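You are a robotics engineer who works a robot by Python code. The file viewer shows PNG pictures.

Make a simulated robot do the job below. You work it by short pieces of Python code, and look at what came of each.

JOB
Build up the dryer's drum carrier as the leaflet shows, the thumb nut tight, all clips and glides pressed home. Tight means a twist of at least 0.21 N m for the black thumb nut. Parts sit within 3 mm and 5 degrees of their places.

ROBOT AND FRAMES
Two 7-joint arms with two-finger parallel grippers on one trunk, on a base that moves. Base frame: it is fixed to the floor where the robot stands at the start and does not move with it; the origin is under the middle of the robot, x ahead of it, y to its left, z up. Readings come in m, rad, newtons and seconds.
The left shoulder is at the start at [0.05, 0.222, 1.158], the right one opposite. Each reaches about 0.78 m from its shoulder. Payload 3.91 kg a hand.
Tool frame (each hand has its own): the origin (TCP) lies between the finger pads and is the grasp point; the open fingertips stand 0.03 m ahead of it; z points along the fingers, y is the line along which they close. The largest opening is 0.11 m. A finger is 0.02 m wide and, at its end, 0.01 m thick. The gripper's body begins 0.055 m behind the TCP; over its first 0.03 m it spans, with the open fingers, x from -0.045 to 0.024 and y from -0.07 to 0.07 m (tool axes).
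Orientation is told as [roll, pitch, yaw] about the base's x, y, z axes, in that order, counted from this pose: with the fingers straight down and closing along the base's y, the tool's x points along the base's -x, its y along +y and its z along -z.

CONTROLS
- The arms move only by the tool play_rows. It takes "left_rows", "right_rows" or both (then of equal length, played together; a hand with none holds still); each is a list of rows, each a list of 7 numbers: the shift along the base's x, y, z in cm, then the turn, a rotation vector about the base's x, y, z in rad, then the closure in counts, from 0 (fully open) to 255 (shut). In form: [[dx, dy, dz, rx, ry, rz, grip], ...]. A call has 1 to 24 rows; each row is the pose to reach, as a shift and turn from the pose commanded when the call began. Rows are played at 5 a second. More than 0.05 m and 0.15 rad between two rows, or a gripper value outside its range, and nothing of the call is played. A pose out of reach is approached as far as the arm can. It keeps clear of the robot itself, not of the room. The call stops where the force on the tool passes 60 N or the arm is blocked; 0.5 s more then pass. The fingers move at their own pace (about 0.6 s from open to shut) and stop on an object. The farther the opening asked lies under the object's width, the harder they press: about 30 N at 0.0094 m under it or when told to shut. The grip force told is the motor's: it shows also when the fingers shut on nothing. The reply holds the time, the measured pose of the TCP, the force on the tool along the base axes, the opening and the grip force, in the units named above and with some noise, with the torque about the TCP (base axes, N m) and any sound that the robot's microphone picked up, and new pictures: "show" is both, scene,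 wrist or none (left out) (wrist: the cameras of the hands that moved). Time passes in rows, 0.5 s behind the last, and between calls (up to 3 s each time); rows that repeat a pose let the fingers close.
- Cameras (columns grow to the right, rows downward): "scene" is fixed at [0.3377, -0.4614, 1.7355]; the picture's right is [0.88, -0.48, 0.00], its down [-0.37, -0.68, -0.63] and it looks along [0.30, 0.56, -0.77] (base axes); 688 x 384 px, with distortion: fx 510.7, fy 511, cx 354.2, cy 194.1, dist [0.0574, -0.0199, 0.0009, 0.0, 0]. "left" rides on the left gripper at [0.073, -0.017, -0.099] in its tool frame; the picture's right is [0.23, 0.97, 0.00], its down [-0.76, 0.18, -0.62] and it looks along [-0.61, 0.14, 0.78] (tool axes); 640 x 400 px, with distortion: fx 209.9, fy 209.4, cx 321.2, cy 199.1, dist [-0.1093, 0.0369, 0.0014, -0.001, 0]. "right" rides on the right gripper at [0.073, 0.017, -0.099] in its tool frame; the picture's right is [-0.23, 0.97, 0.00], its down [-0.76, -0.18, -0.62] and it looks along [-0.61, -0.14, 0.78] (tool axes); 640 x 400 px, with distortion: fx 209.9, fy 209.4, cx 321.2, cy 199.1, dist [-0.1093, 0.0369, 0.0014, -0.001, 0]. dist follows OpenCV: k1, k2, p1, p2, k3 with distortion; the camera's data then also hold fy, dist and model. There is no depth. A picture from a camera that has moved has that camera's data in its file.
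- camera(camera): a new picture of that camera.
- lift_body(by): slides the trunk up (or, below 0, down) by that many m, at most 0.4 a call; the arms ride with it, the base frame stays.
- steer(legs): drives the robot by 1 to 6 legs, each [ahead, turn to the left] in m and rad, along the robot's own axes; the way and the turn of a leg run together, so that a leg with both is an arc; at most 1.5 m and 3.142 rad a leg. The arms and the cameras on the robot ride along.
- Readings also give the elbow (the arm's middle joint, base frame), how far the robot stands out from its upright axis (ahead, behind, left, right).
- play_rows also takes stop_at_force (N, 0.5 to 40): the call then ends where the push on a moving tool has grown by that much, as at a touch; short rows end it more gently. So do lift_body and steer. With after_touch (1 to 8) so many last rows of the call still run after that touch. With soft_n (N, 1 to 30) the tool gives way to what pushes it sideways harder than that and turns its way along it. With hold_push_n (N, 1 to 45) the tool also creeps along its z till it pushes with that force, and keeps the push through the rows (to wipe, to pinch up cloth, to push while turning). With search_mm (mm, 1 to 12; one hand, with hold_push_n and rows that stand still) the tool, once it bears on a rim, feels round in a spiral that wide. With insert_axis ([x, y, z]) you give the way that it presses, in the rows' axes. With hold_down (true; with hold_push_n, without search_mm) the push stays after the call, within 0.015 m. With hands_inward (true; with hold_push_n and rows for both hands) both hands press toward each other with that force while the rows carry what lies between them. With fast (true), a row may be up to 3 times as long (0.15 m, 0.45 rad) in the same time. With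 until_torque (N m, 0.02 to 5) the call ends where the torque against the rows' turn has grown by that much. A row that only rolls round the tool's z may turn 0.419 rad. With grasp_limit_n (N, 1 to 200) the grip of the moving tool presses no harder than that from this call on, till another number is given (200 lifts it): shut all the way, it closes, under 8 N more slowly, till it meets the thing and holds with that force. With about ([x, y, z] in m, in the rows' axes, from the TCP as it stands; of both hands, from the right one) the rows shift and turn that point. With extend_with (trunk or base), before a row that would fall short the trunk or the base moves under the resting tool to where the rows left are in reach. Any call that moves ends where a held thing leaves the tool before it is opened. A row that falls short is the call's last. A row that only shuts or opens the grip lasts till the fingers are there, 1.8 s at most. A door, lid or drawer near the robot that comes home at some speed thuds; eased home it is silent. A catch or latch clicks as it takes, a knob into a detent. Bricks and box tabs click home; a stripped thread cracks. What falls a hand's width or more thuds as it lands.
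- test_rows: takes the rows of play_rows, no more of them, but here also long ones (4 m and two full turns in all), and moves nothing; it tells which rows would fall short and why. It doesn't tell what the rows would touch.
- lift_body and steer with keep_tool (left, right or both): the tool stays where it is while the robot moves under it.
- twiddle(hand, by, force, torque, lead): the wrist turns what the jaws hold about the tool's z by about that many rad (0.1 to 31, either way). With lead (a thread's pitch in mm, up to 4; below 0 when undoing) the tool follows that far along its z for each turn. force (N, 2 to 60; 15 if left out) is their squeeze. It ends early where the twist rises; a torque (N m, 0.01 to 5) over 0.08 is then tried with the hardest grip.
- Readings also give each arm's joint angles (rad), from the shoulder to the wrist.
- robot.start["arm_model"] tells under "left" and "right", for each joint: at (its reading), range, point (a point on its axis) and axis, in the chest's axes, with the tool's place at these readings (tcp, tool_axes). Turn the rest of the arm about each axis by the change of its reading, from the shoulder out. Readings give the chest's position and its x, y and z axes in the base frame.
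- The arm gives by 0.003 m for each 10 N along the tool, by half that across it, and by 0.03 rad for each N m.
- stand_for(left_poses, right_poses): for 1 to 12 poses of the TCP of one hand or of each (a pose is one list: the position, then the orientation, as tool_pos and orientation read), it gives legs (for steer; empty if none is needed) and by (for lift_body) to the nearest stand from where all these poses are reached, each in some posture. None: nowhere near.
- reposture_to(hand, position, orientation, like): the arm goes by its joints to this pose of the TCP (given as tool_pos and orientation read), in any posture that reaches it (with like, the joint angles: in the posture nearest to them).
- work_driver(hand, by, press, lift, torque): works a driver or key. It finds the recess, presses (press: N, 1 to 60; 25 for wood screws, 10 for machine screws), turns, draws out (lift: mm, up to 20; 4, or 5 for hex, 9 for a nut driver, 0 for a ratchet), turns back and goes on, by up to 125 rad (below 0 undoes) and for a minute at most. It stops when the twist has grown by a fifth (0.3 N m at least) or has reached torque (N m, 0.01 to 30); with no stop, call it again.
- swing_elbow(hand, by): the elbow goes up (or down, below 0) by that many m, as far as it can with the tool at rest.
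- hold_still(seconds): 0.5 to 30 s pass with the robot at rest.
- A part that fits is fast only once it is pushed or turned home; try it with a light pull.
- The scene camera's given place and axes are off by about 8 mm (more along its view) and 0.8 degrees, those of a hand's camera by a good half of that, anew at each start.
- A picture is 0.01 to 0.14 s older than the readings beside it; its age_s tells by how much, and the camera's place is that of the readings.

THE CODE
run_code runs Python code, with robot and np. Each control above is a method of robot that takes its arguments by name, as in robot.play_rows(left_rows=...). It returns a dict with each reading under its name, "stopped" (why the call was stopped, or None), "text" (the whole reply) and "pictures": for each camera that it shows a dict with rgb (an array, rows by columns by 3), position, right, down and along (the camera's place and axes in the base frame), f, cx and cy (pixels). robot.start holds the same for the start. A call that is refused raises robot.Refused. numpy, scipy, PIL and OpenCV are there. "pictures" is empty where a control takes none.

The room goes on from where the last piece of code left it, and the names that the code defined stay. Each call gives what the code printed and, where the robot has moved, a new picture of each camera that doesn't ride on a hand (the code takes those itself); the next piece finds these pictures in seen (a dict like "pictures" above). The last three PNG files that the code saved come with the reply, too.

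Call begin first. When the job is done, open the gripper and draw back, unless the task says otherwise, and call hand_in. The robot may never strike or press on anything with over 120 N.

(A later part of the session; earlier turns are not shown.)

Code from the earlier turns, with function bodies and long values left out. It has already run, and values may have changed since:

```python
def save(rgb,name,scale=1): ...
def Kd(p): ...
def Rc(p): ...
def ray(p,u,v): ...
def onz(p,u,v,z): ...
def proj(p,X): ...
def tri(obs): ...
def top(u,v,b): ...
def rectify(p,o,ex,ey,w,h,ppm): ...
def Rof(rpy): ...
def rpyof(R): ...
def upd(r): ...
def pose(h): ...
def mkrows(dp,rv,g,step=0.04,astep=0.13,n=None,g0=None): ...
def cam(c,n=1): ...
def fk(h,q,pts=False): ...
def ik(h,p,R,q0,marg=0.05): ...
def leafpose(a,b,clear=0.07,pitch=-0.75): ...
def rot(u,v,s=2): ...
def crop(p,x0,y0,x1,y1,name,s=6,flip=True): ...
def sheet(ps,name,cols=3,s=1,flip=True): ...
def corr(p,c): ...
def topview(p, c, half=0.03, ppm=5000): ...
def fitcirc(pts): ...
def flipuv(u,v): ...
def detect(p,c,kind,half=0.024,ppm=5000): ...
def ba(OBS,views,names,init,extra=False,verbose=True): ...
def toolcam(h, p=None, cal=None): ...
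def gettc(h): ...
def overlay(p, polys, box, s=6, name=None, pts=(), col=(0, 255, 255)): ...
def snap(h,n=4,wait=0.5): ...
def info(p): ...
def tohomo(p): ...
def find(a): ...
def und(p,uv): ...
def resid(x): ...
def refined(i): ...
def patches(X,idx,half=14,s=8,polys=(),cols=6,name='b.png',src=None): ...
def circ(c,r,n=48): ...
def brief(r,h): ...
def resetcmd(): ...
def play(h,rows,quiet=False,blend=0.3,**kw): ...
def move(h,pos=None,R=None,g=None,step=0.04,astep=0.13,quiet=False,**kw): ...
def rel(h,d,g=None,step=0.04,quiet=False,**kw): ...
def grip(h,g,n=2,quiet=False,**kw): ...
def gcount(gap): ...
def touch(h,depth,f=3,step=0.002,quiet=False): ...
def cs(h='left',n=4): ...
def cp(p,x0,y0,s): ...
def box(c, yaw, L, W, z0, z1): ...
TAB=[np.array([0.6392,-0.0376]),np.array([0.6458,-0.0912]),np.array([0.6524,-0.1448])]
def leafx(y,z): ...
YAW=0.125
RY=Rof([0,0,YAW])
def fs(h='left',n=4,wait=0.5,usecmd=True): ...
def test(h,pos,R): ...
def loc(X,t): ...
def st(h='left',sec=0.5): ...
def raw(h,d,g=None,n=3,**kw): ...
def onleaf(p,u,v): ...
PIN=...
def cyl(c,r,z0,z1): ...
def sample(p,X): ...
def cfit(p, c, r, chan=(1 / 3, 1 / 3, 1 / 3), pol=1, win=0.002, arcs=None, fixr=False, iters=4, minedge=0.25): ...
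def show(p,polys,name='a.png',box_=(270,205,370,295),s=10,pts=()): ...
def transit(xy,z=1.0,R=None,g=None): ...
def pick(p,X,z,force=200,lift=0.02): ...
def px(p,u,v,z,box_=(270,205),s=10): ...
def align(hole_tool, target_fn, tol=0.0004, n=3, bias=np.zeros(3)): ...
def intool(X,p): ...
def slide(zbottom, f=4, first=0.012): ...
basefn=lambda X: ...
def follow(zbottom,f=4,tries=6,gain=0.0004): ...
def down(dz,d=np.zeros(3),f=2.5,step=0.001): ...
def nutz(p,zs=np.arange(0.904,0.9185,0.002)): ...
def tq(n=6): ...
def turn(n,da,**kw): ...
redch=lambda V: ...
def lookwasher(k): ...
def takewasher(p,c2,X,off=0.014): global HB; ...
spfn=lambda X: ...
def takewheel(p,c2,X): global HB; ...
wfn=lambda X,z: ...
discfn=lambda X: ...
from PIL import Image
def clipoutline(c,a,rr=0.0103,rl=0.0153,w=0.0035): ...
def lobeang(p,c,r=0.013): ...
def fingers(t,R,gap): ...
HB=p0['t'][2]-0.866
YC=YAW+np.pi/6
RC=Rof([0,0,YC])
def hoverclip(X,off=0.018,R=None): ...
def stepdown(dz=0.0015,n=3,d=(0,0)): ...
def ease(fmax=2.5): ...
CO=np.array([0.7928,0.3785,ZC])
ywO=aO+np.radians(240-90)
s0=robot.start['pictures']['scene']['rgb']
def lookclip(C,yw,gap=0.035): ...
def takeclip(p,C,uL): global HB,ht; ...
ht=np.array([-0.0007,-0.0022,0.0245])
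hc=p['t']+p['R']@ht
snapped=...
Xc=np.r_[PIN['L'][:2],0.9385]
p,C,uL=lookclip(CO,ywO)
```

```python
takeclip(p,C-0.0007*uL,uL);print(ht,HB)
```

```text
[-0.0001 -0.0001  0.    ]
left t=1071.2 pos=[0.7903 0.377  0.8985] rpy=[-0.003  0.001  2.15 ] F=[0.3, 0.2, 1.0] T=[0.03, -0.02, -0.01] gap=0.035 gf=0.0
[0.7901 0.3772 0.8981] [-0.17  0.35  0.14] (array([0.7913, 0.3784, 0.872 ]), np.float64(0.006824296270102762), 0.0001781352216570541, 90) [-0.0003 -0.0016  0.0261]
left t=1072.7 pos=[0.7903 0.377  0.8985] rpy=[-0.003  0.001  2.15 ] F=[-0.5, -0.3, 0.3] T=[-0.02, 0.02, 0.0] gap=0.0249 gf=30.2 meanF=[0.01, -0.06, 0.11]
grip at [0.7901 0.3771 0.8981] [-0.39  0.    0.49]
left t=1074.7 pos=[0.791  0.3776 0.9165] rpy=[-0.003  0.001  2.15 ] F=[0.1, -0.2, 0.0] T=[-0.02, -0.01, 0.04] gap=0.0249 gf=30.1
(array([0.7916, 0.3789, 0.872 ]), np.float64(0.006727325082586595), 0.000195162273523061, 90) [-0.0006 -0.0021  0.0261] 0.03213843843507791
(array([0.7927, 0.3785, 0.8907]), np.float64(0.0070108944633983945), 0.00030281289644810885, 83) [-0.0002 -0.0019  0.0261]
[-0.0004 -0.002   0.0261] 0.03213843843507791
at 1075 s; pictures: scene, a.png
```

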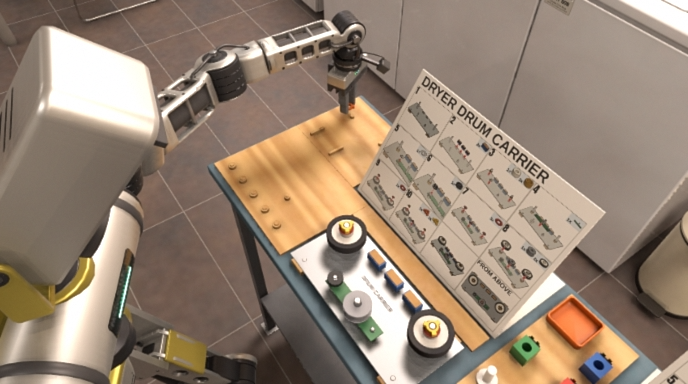

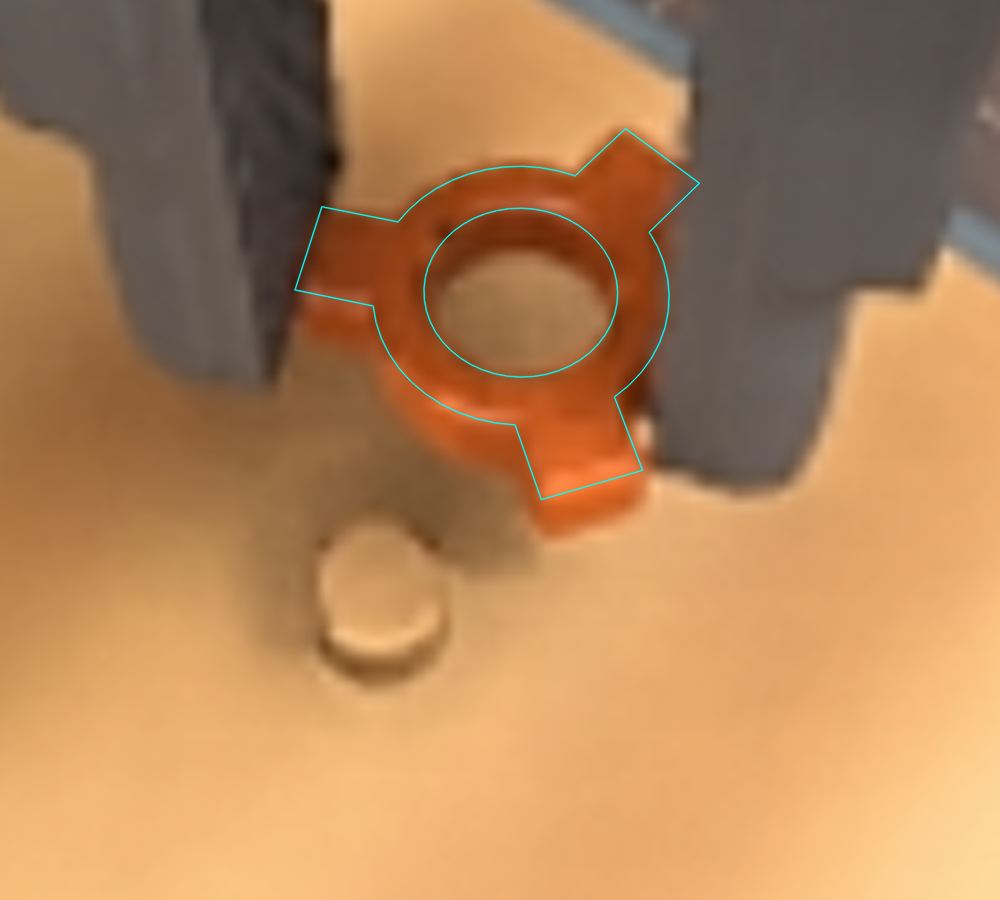

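```python
ht=np.array([-0.0006,-0.0021,0.0258]);HB=0.0318
move('left',pos=[0.77,0.37,0.98],step=0.025,quiet=True)
transit([0.70,0.33],z=1.0,R=Rof([0,0,1.3]))
transit([0.62,0.22],z=1.0,R=RC)
p,hc=hoverclip(PIN['A'])
print(robot.hold_still(seconds=0.5)['left_elbow'])
c1=cfit(p,hc,0.0068,chan=(1,0,0),pol=1,win=0.0015);print(c1,intool(c1[0],p))
show(p,[circ(hc,0.007),circ(PIN['A'],0.005),circ(np.r_[PIN['A'][:2],0.920],0.025),circ(np.r_[PIN['A'][:2],0.920],0.006)],name='a.png',box_=(270,215,370,315),s=10)
```

```text
[ 0.5649 -0.1024  0.9712] [ 0.0041 -0.0006  0.6485] [ 1.532  0.459 -1.4    1.696 -1.585  1.731 -0.86 ] 0.0249
[0.5637, 0.184, 1.1171]
(array([ 0.5666, -0.1037,  0.9454]), np.float64(0.007420132393866842), 0.00021447425664506293, 69) [-0.0006 -0.0021  0.0258]
at 1084 s; pictures: scene, a.png
```

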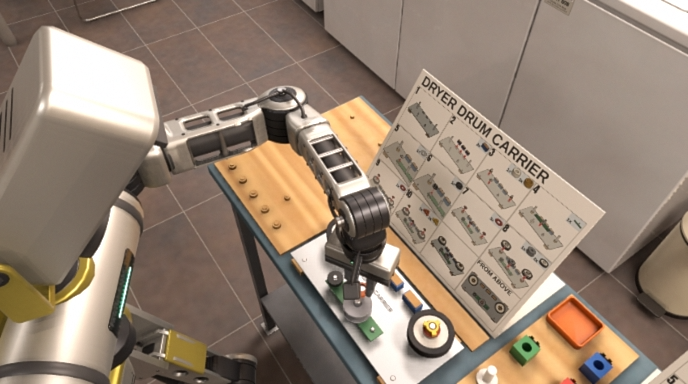

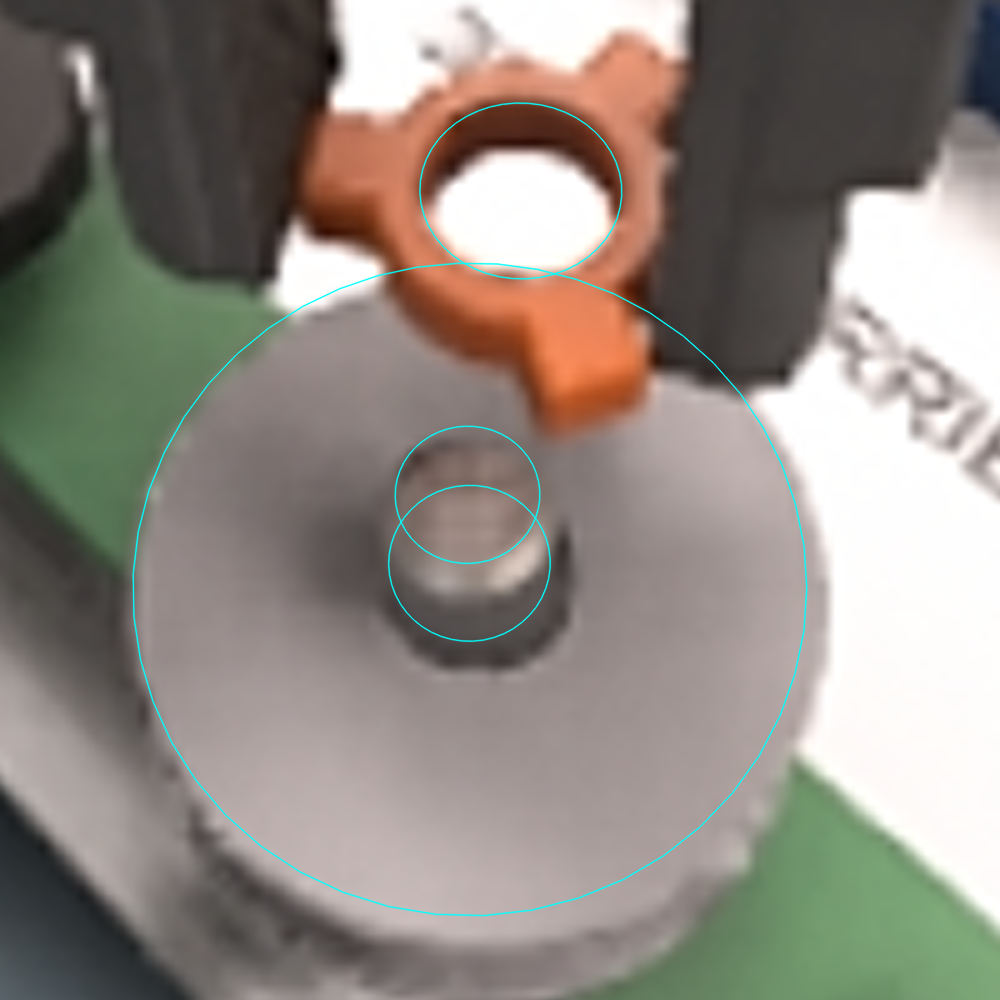

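```python
XA=px(p,470,506,0.9333,box_=(270,215));print(XA,loc(XA,PIN['A']))
p=align(ht,lambda p:XA,tol=0.0005)
hc=p['t']+p['R']@ht;print(hc)
show(p,[circ(hc,0.007),circ(np.r_[XA[:2],0.920],0.0255)],name='b.png',box_=(270,205,370,295),s=10)
p=down(0.012,f=2.5)
show(p,[circ(p['t']+p['R']@ht,0.007)],name='a.png',box_=(270,205,370,295),s=10)
```

```text
[ 0.5521 -0.1154  0.9333] [-0.5334 -0.781 ]
  off [-15.86  -9.8 ]
  off [-0.34  0.06]
[ 0.5525 -0.1154  0.9457]
left t=1089.2 pos=[ 0.5498 -0.1137  0.9639] rpy=[0.004 0.    0.649] F=[-0.2, 1.2, -0.7] T=[0.03, 0.03, -0.01] gap=0.0249 gf=29.9 STOPPED: stopped in row 12 (left hand): the force on the tool changed by as much as was asked; the commanded pose now lies on the row's line, as far along as the tool got
at [ 0.55   -0.1141  0.9638] F [-0.44  0.37  0.5 ] bottom 0.932 gap 0.0249
at 1090 s; pictures: scene, b.png, a.png
```

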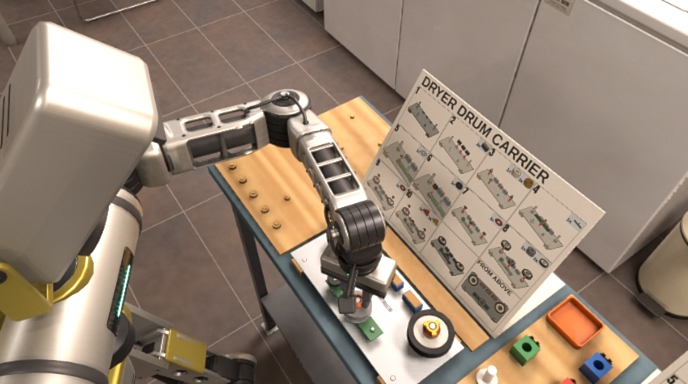

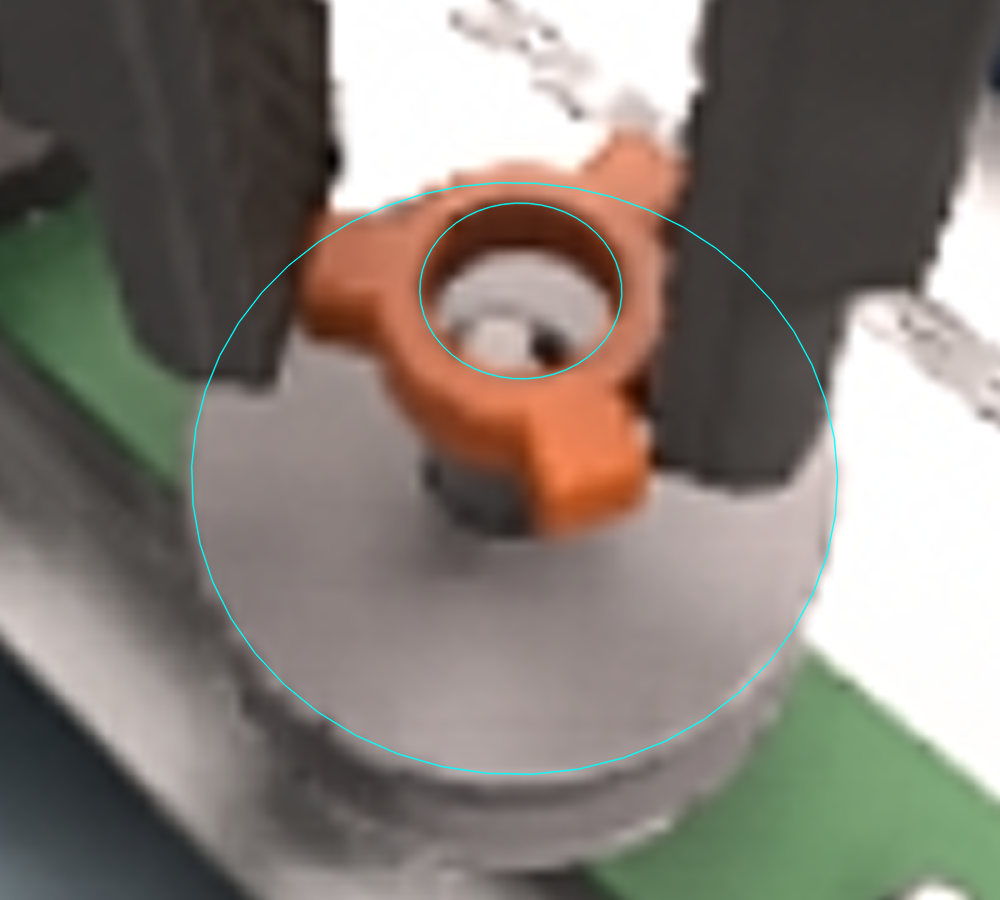

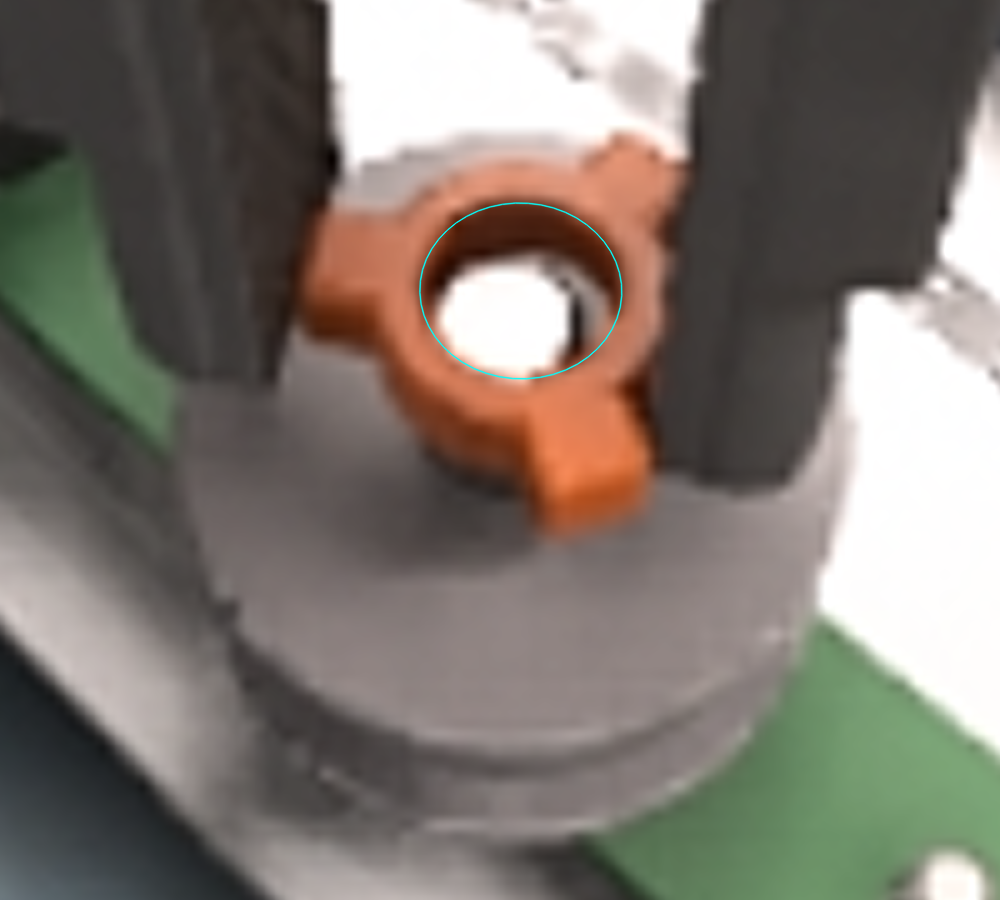

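```python
UY=np.array([-np.sin(YC),np.cos(YC),0])
p=down(0.006,d=0.0011*UY,f=2.5)
show(p,[circ(p['t']+p['R']@ht,0.007)],name='a.png',box_=(270,205,370,295),s=10)
```

```text
at [ 0.5497 -0.1138  0.9576] F [ 0.33 -0.67 -0.19] bottom 0.9258 gap 0.0249
at 1092 s; pictures: scene, a.png
```

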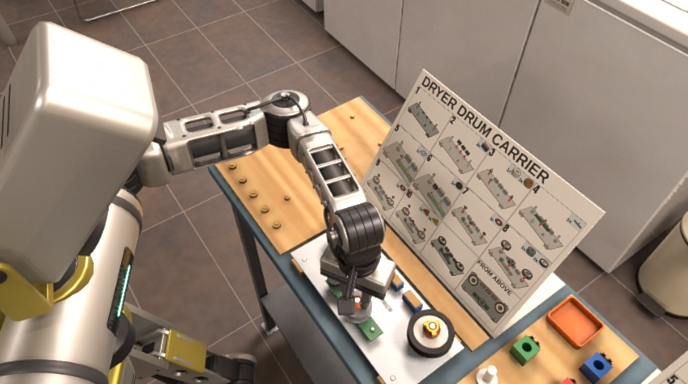

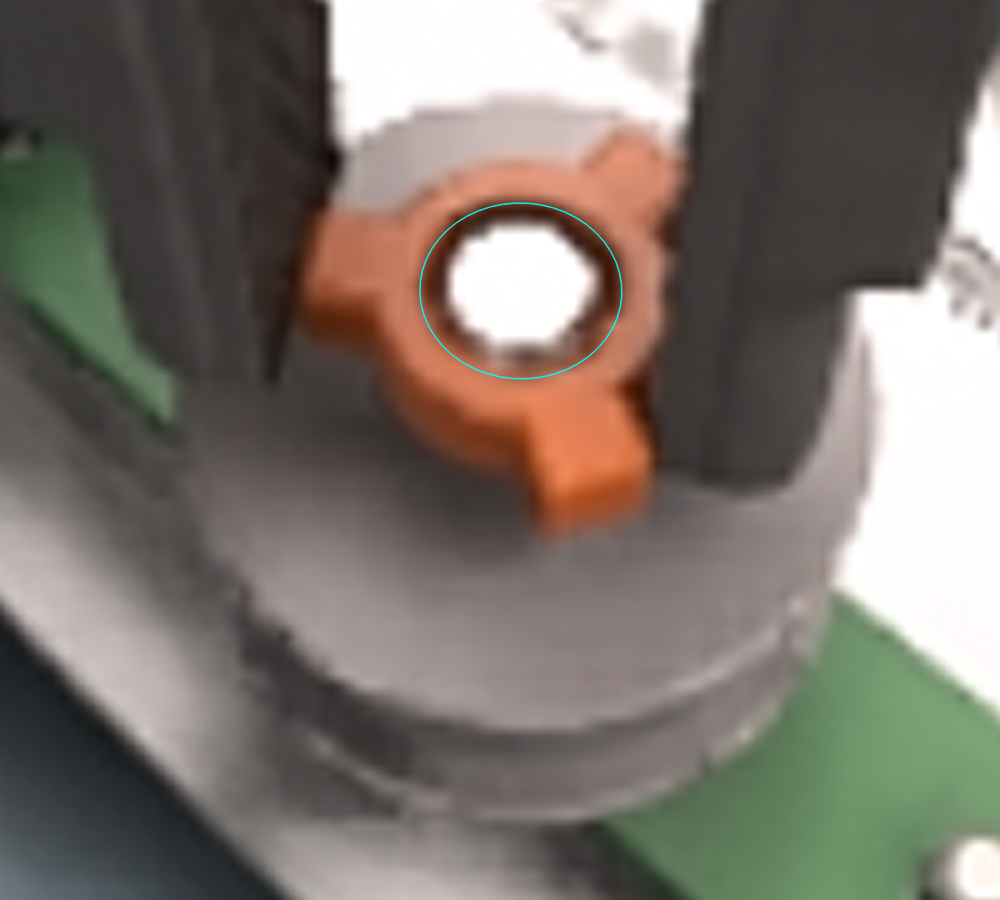

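```python
resetcmd()
snapped=False
for i in range(10):
    r=stepdown(0.001)
    F=np.array(r['left_mean force'])
    snapped|='snap' in r['text']
    if F[2]>13 or np.linalg.norm(F[:2])>5 or (snapped and F[2]>5): break
p=fs();show(p,[circ(p['t']+p['R']@ht,0.007)],name='a.png',box_=(270,205,370,295),s=10);print(snapped,p['t'][2]-HB)
```

```text
left t=1092.9 pos=[ 0.5511 -0.1132  0.9562] rpy=[0.004 0.    0.649] F=[0.6, -0.7, -0.8] T=[-0.04, -0.02, 0.02] gap=0.0249 gf=29.5 meanF=[0.02, -0.11, -0.16]
    bottom 0.9244 cmd 0.9251 []
left t=1093.8 pos=[ 0.5512 -0.1132  0.9562] rpy=[0.004 0.    0.649] F=[-0.3, 0.6, 0.7] T=[0.0, -0.01, 0.01] gap=0.0246 gf=29.7 meanF=[-0.3, -0.07, -0.2]
    bottom 0.9244 cmd 0.9241 []
left t=1094.7 pos=[ 0.5492 -0.114   0.9555] rpy=[0.004 0.    0.649] F=[0.6, 0.6, 1.3] T=[0.03, -0.04, 0.0] gap=0.0246 gf=30.1 meanF=[0.25, 0.83, 0.14]
    bottom 0.9237 cmd 0.9231 []
left t=1095.6 pos=[ 0.5492 -0.113   0.9539] rpy=[0.004 0.    0.649] F=[0.0, -0.2, -0.4] T=[0.0, 0.02, -0.02] gap=0.0246 gf=30.1 meanF=[0.16, 0.29, 0.3]
    bottom 0.9221 cmd 0.9221 []
left t=1096.5 pos=[ 0.5494 -0.1143  0.9534] rpy=[ 0.004 -0.002  0.649] F=[1.1, 0.8, 1.4] T=[0.01, -0.03, -0.03] gap=0.0246 gf=29.7 meanF=[0.72, 1.67, 0.57]
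    bottom 0.9216 cmd 0.9211 []
left t=1097.4 pos=[ 0.5503 -0.1129  0.9519] rpy=[0.004 0.    0.649] F=[0.7, 0.9, 1.4] T=[0.05, -0.02, 0.0] gap=0.0246 gf=29.9 meanF=[0.66, 1.07, 0.36]
    bottom 0.9201 cmd 0.9201 []
left t=1098.3 pos=[ 0.5514 -0.1141  0.9536] rpy=[0.004 0.    0.649] F=[-0.7, 3.8, 3.0] T=[-0.04, 0.01, 0.03] gap=0.0246 gf=29.6 meanF=[-1.05, 3.48, 3.44] | heard: snap
    bottom 0.9218 cmd 0.9191 ['heard: snap']
left t=1099.2 pos=[ 0.5514 -0.1141  0.9537] rpy=[0.002 0.001 0.649] F=[-1.7, 2.9, 4.4] T=[0.01, 0.01, -0.01] gap=0.0246 gf=30.0 meanF=[-1.68, 2.4, 4.55]
    bottom 0.9219 cmd 0.9181 []
left t=1100.1 pos=[ 0.5513 -0.114   0.9537] rpy=[-0.002 -0.001  0.648] F=[0.4, 2.5, 5.3] T=[-0.07, -0.02, 0.0] gap=0.0246 gf=30.2 meanF=[-0.09, 1.45, 6.01]
    bottom 0.9219 cmd 0.9171 []
True 0.9220313452095559
at 1101 s; pictures: scene, a.png
```

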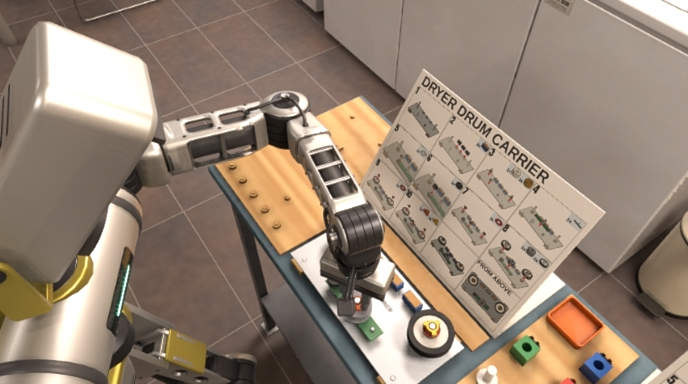

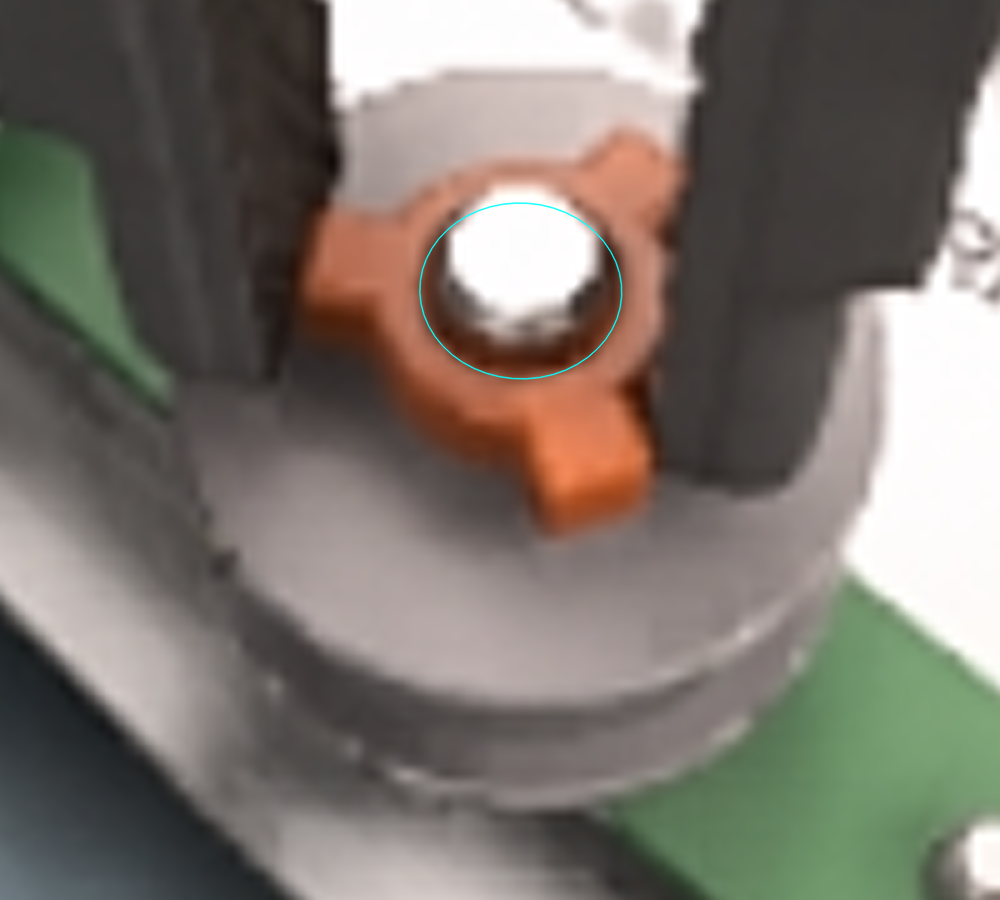

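```python
ease()
grip('left',gcount(0.036),n=3)
resetcmd()
rel('left',[0,0,0.02],step=0.005,stop_at_force=4,quiet=True)
p=fs();print(p['t'])
Xc=np.r_[XA[:2],0.928]
show(p,[clipoutline(Xc,YAW)],name='b.png',box_=(260,205,380,315),s=8)
transit([0.60,-0.09],z=1.0,R=RC,g=0)
move('left',pos=[0.665,-0.08,1.04],R=RY,quiet=True)
p=fs();print(p['t'],p['q']);pF=p
crop(p,100,150,560,400,'a.png',s=3)
```

```text
left t=1101.5 pos=[ 0.5513 -0.114   0.9537] rpy=[-0.002 -0.001  0.648] F=[0.1, 2.1, 6.1] T=[-0.05, -0.02, 0.01] gap=0.0246 gf=29.9 meanF=[-0.22, 1.42, 5.93]
left t=1102.4 pos=[ 0.5513 -0.1139  0.9537] rpy=[ 0.    -0.001  0.648] F=[0.0, 2.0, 4.1] T=[-0.03, 0.03, -0.03] gap=0.0246 gf=30.0 meanF=[0.12, 1.46, 4.16]
left t=1103.3 pos=[ 0.5513 -0.114   0.9537] rpy=[ 0.    -0.001  0.648] F=[0.3, 0.1, 2.7] T=[-0.08, -0.03, -0.02] gap=0.0246 gf=29.5 meanF=[0.06, 0.74, 2.16]
left t=1104.3 pos=[ 0.5501 -0.1124  0.9515] rpy=[ 0.    -0.001  0.648] F=[0.4, -0.8, -0.1] T=[0.01, -0.01, 0.0] gap=0.0358 gf=0.2 meanF=[-0.22, 0.26, 0.42]
[ 0.551  -0.1132  0.9707]
[ 0.6644 -0.0801  1.0398] [ 1.695  0.447 -1.421  1.29  -1.513  1.799 -1.761]
at 1110 s; pictures: scene, b.png, a.png
```

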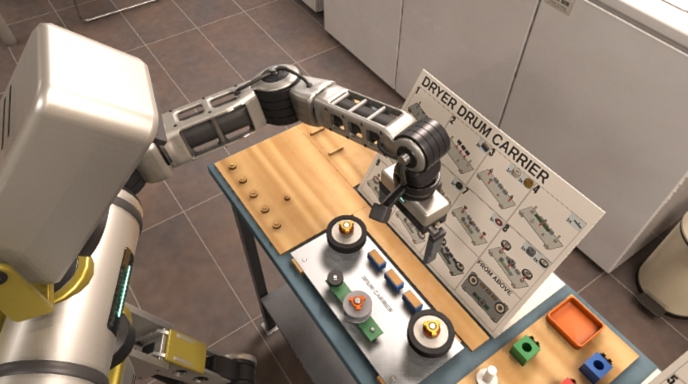

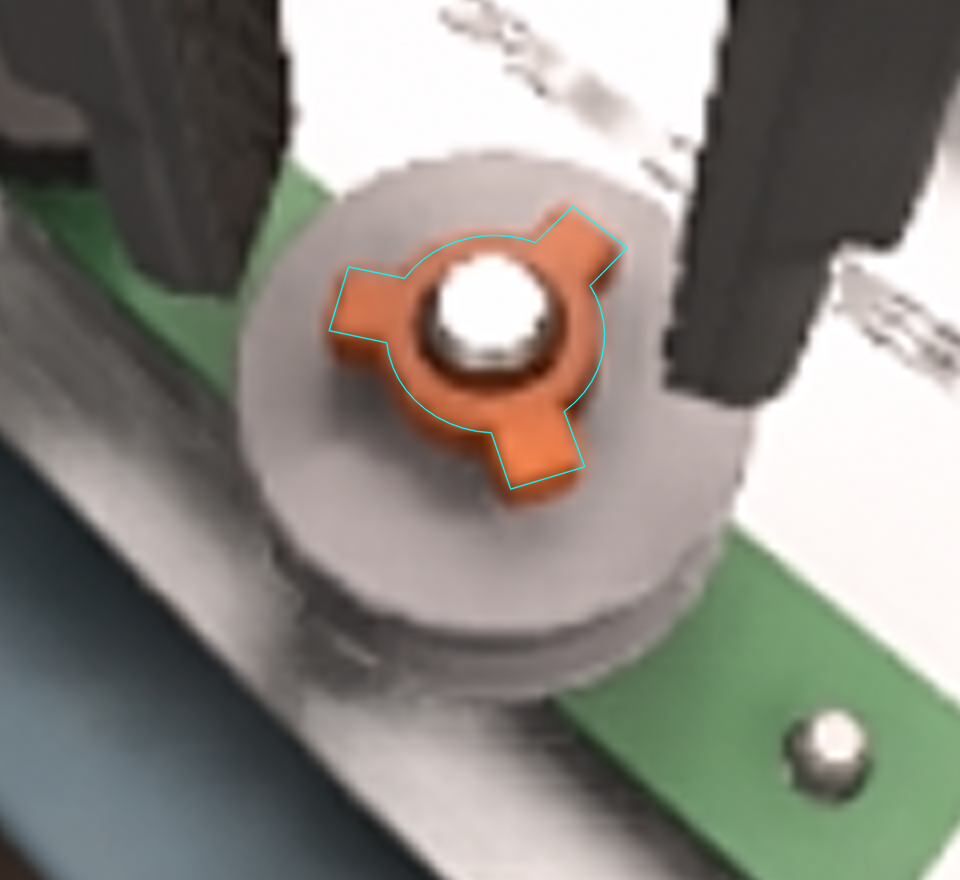

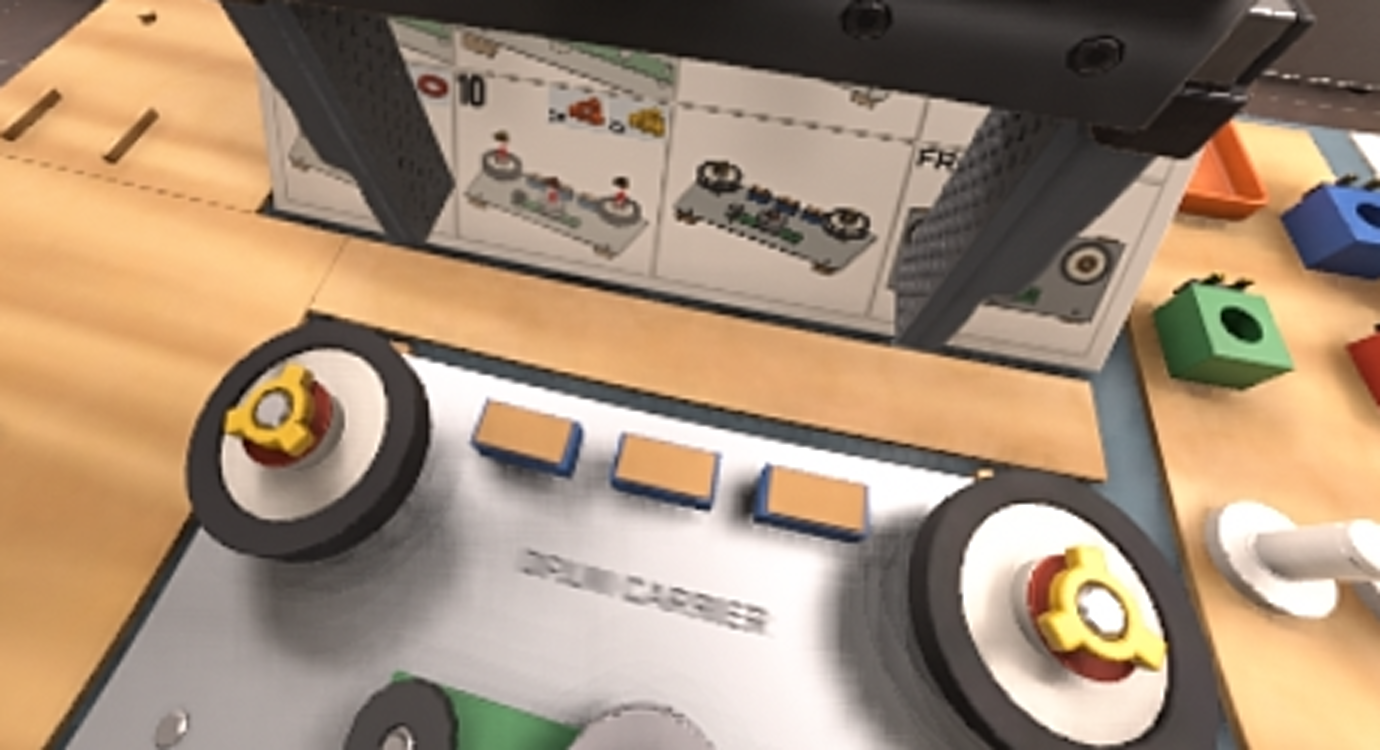

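```python
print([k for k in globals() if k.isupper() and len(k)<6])
for k in ['TAB','TABS','TB','GL','GT','ZG']:
    if k in globals(): print(k,globals()[k])
move('left',pos=[0.66,-0.09,0.985],R=RY,quiet=True)
p=fs();pG=p
im,f=topview(p,np.array([0.645,-0.09,0.897]),0.1,5000);Image.fromarray(np.array(im)).save('a.png')
crop(p,180,200,460,340,'b.png',s=4)
```

```text
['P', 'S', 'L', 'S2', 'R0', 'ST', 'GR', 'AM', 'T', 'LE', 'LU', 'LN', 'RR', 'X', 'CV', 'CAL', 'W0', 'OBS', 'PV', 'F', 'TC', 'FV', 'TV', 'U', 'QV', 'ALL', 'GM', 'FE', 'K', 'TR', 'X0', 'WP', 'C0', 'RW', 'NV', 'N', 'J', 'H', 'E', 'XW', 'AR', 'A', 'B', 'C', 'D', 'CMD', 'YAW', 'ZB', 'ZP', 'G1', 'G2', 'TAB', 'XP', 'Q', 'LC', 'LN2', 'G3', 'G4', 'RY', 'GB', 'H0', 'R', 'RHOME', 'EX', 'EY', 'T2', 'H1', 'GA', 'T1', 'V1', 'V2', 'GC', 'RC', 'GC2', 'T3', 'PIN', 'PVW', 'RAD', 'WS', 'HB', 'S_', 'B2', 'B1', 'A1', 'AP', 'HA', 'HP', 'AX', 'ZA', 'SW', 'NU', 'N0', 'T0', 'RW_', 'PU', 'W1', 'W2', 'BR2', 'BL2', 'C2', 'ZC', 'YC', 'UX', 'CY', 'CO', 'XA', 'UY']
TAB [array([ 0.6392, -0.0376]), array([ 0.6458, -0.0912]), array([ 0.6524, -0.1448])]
at 1111 s; pictures: scene, a.png, b.png
```

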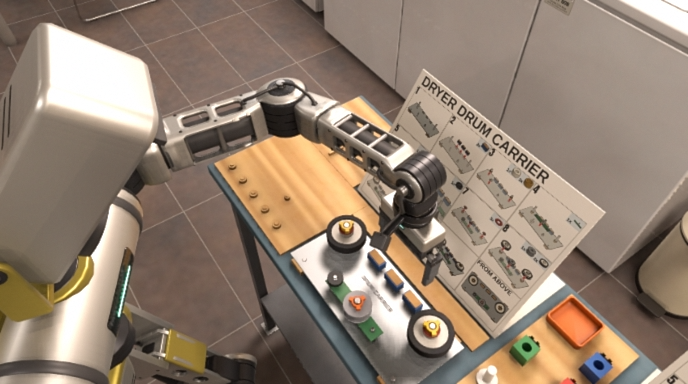

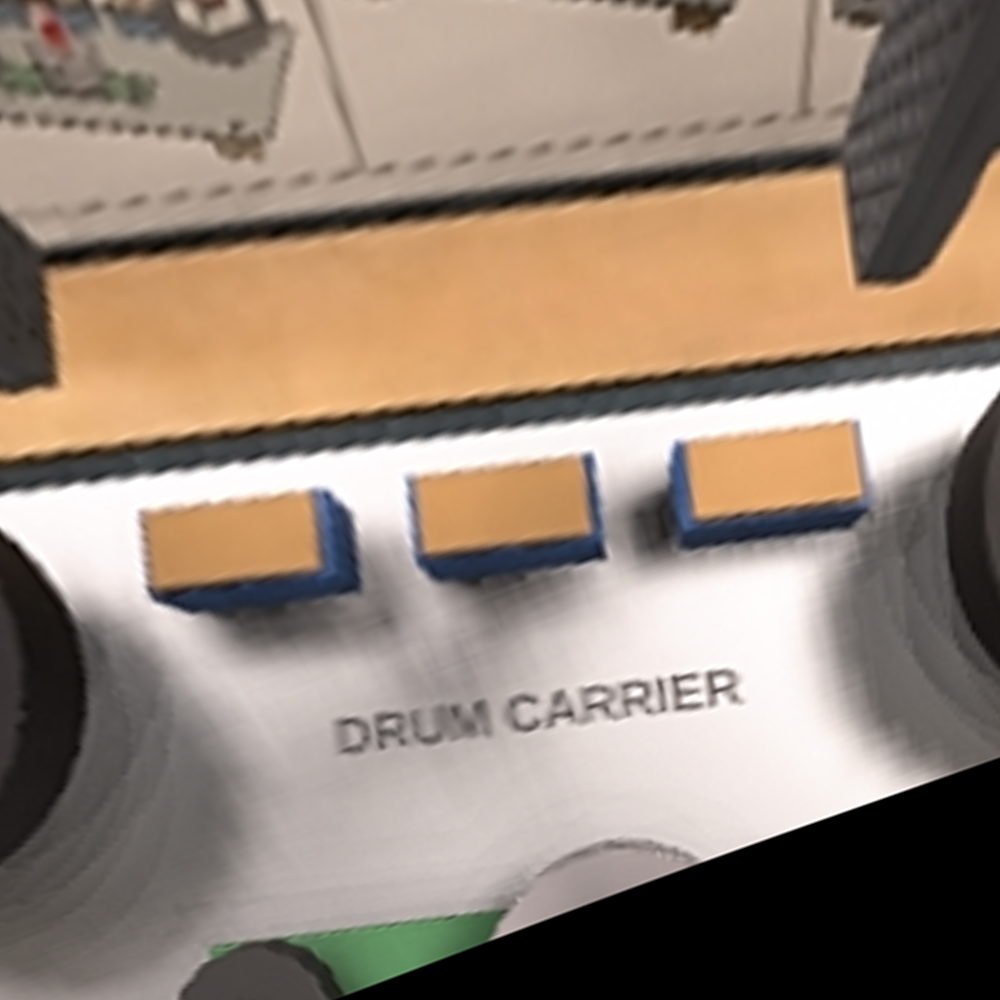

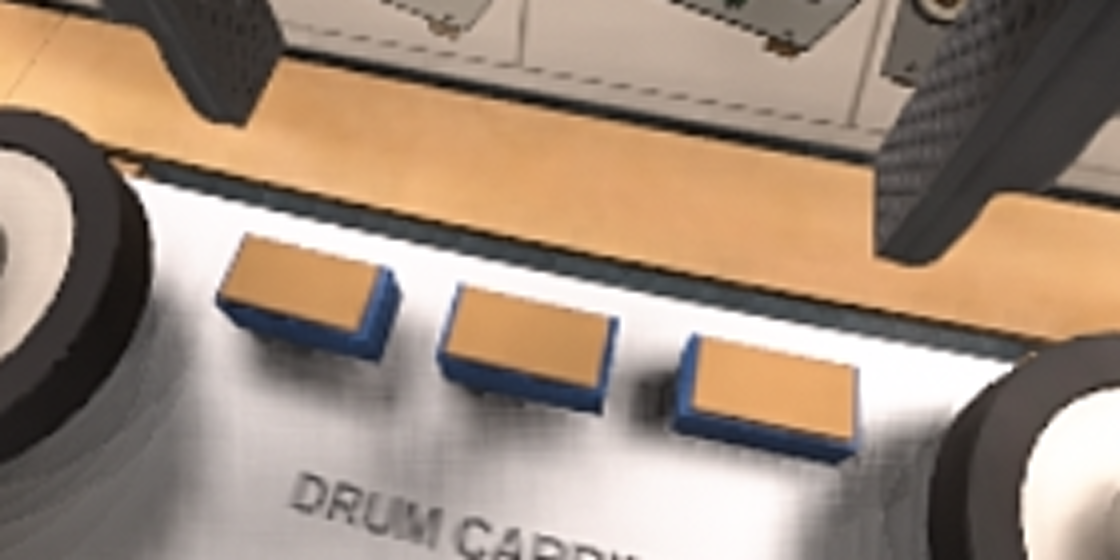

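```python
grip('left',gcount(0.004),n=4,grasp_limit_n=200,quiet=True)
for k,T_ in enumerate(TAB):
    move('left',pos=[T_[0],T_[1],0.965],R=RY,step=0.03,quiet=True)
    move('left',pos=[T_[0],T_[1],0.936],R=RY,step=0.01,quiet=True,stop_at_force=4)
    r=rel('left',[0,0,-0.018],step=0.001,stop_at_force=10)
    r=st(sec=0.6);print('glide',k,'tips at',round(r['left_tool_pos'][2]-0.03,4))
    resetcmd()
    move('left',pos=[T_[0],T_[1],0.965],R=RY,step=0.01,quiet=True)
move('left',pos=[0.62,-0.12,1.02],R=RY,g=0,quiet=True)
RP=Rof([0,-0.6,YAW]);print(RP[:,2])
test('left',[0.49,-0.10,0.965],RP)
```

```text
left t=1118.1 pos=[ 0.639  -0.0381  0.9294] rpy=[-0.003 -0.003  0.131] F=[0.6, 1.1, 0.5] T=[0.03, 0.02, 0.01] gap=0.0042 gf=0.1 STOPPED: stopped in row 12 (left hand): the force on the tool changed by as much as was asked; the commanded pose now lies on the row's line, as far along as the tool got
  z [0.639, -0.0381, 0.9294] meanF [0.47, 0.48, 0.61] gap 0.0042 []
glide 0 tips at 0.8994
left t=1125.6 pos=[ 0.6459 -0.09    0.9298] rpy=[ 0.    -0.005  0.123] F=[-0.2, 0.4, 1.6] T=[-0.04, 0.03, -0.03] gap=0.0042 gf=0.8 STOPPED: stopped in row 14 (left hand): the force on the tool changed by as much as was asked; the commanded pose now lies on the row's line, as far along as the tool got
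  z [0.6443, -0.089, 0.9306] meanF [-0.09, -0.03, 0.4] gap 0.0043 []
glide 1 tips at 0.9006
left t=1132.8 pos=[ 0.6547 -0.1464  0.9305] rpy=[0.    0.002 0.128] F=[-0.3, 0.8, 0.8] T=[0.02, 0.03, 0.03] gap=0.0043 gf=0.3 STOPPED: stopped in row 12 (left hand): the force on the tool changed by as much as was asked; the commanded pose now lies on the row's line, as far along as the tool got
  z [0.6547, -0.1464, 0.9305] meanF [0.37, 0.03, 0.23] gap 0.0043 []
glide 2 tips at 0.9005
[ 0.5602  0.0704 -0.8253]
every row is in reach
at 1136 s; pictures: scene
```

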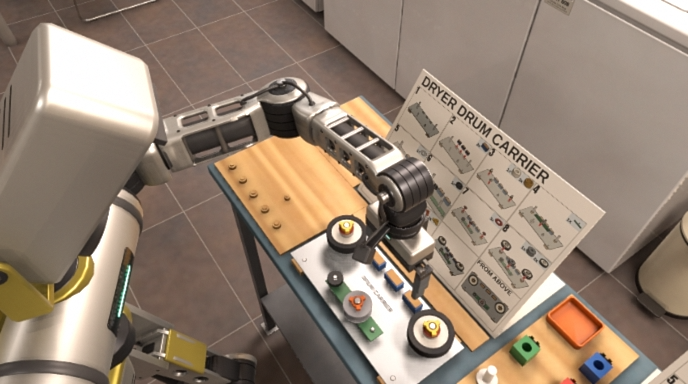

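```python
move('left',pos=[0.52,-0.10,1.02],R=Rof([0,-0.3,YAW]),quiet=True,stop_at_force=8)
move('left',pos=[0.49,-0.10,0.98],R=RP,step=0.02,quiet=True,stop_at_force=5)
p=fs();print(p['t'],p['q'],p['F'])
crop(p,120,190,520,400,'a.png',s=3.5)
```

```text
[ 0.4888 -0.1003  0.9798] [ 1.883  0.213 -1.787  2.119 -1.791  1.731 -0.745] [-0.1   0.3   0.09]
at 1143 s; pictures: scene, a.png
```

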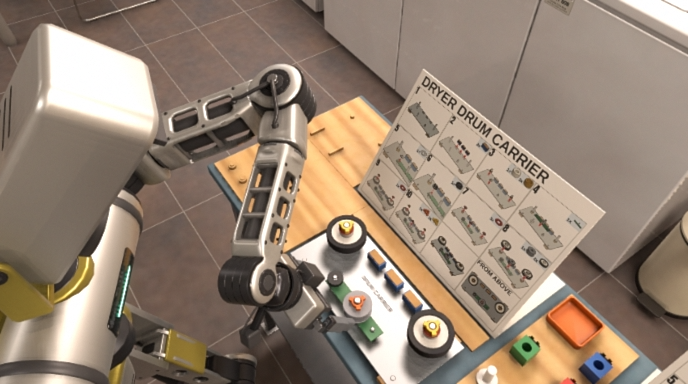

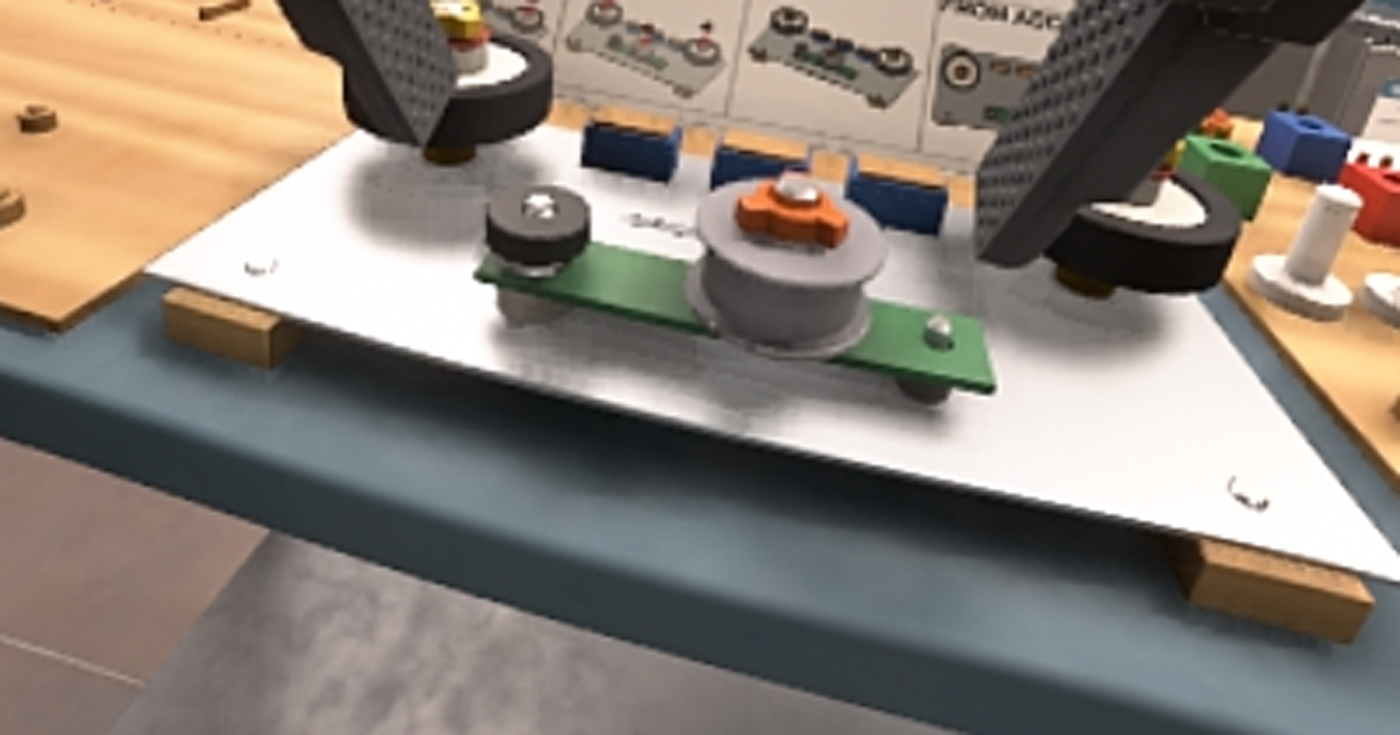

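```python
grip('left',gcount(0.01),n=4,quiet=True)
p=fs();crop(p,170,160,520,330,'a.png',s=4)
grip('left',0,n=4,quiet=True)
move('left',pos=[0.50,-0.06,1.06],R=Rof([0,-0.3,YAW]),quiet=True,stop_at_force=8)
move('left',pos=[0.47,0.22,1.12],R=RY,quiet=True)
r=robot.hold_still(seconds=2);print(r['left_tool_pos'],r['left_finger_gap'],r['right_tool_pos'],r['right_finger_gap'],[l for l in r['text'].split('\n') if 'heard' in l])
s1=robot.camera(camera='scene')['pictures']['scene']['rgb']
save(np.hstack([s0[60:384,200:688],s1[60:384,200:688]]),'b.png',1.6)
```

```text
!! off target by [ 0.0022 -0.0174 -0.0039] [ 0.0046 -0.0206  0.001 ]
left t=1153.6 pos=[0.4722 0.2026 1.1161] rpy=[ 0.002 -0.021  0.126] F=[-0.6, -0.2, 0.4] T=[0.0, -0.02, 0.0] gap=0.1099 gf=0.0 | left hand out of reach, approached as far as the arm can: row 8 (row 8: joint 1, 6 at its end (1 is at the shoulder); short by 0.021 m and 0.017 rad)
[0.4722, 0.2025, 1.1163] 0.1099 [0.3022, -0.3671, 1.1116] 0.1099 []
at 1156 s; pictures: scene, a.png, b.png
```

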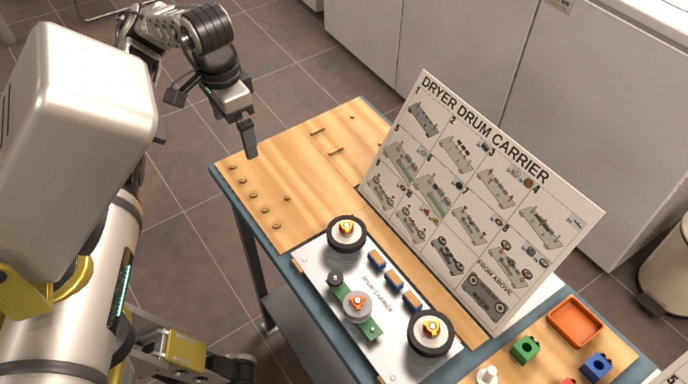

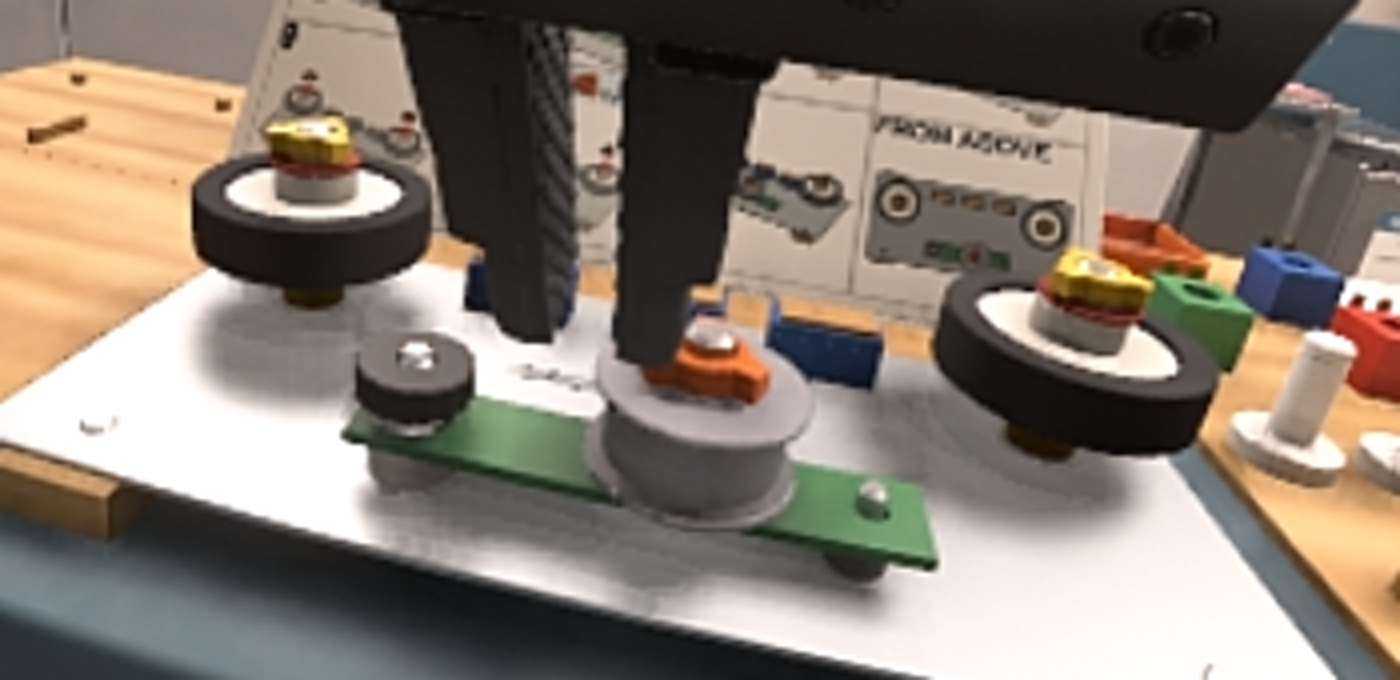

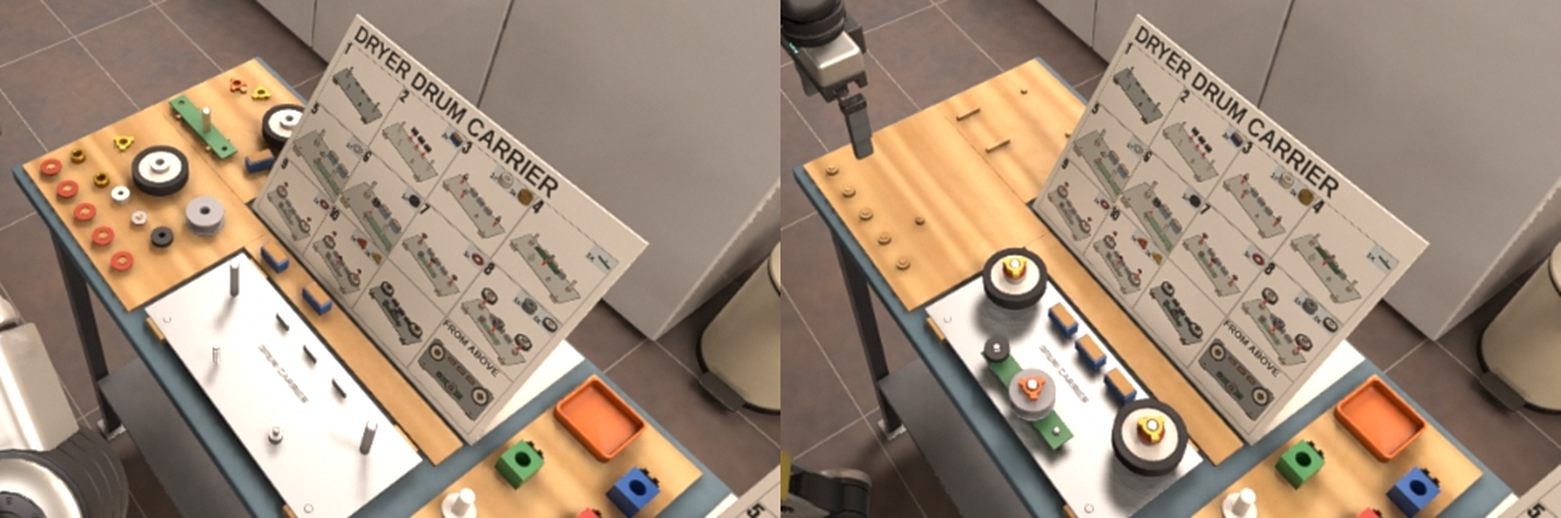

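Request:
hand_in()

```text
Handed in.
```

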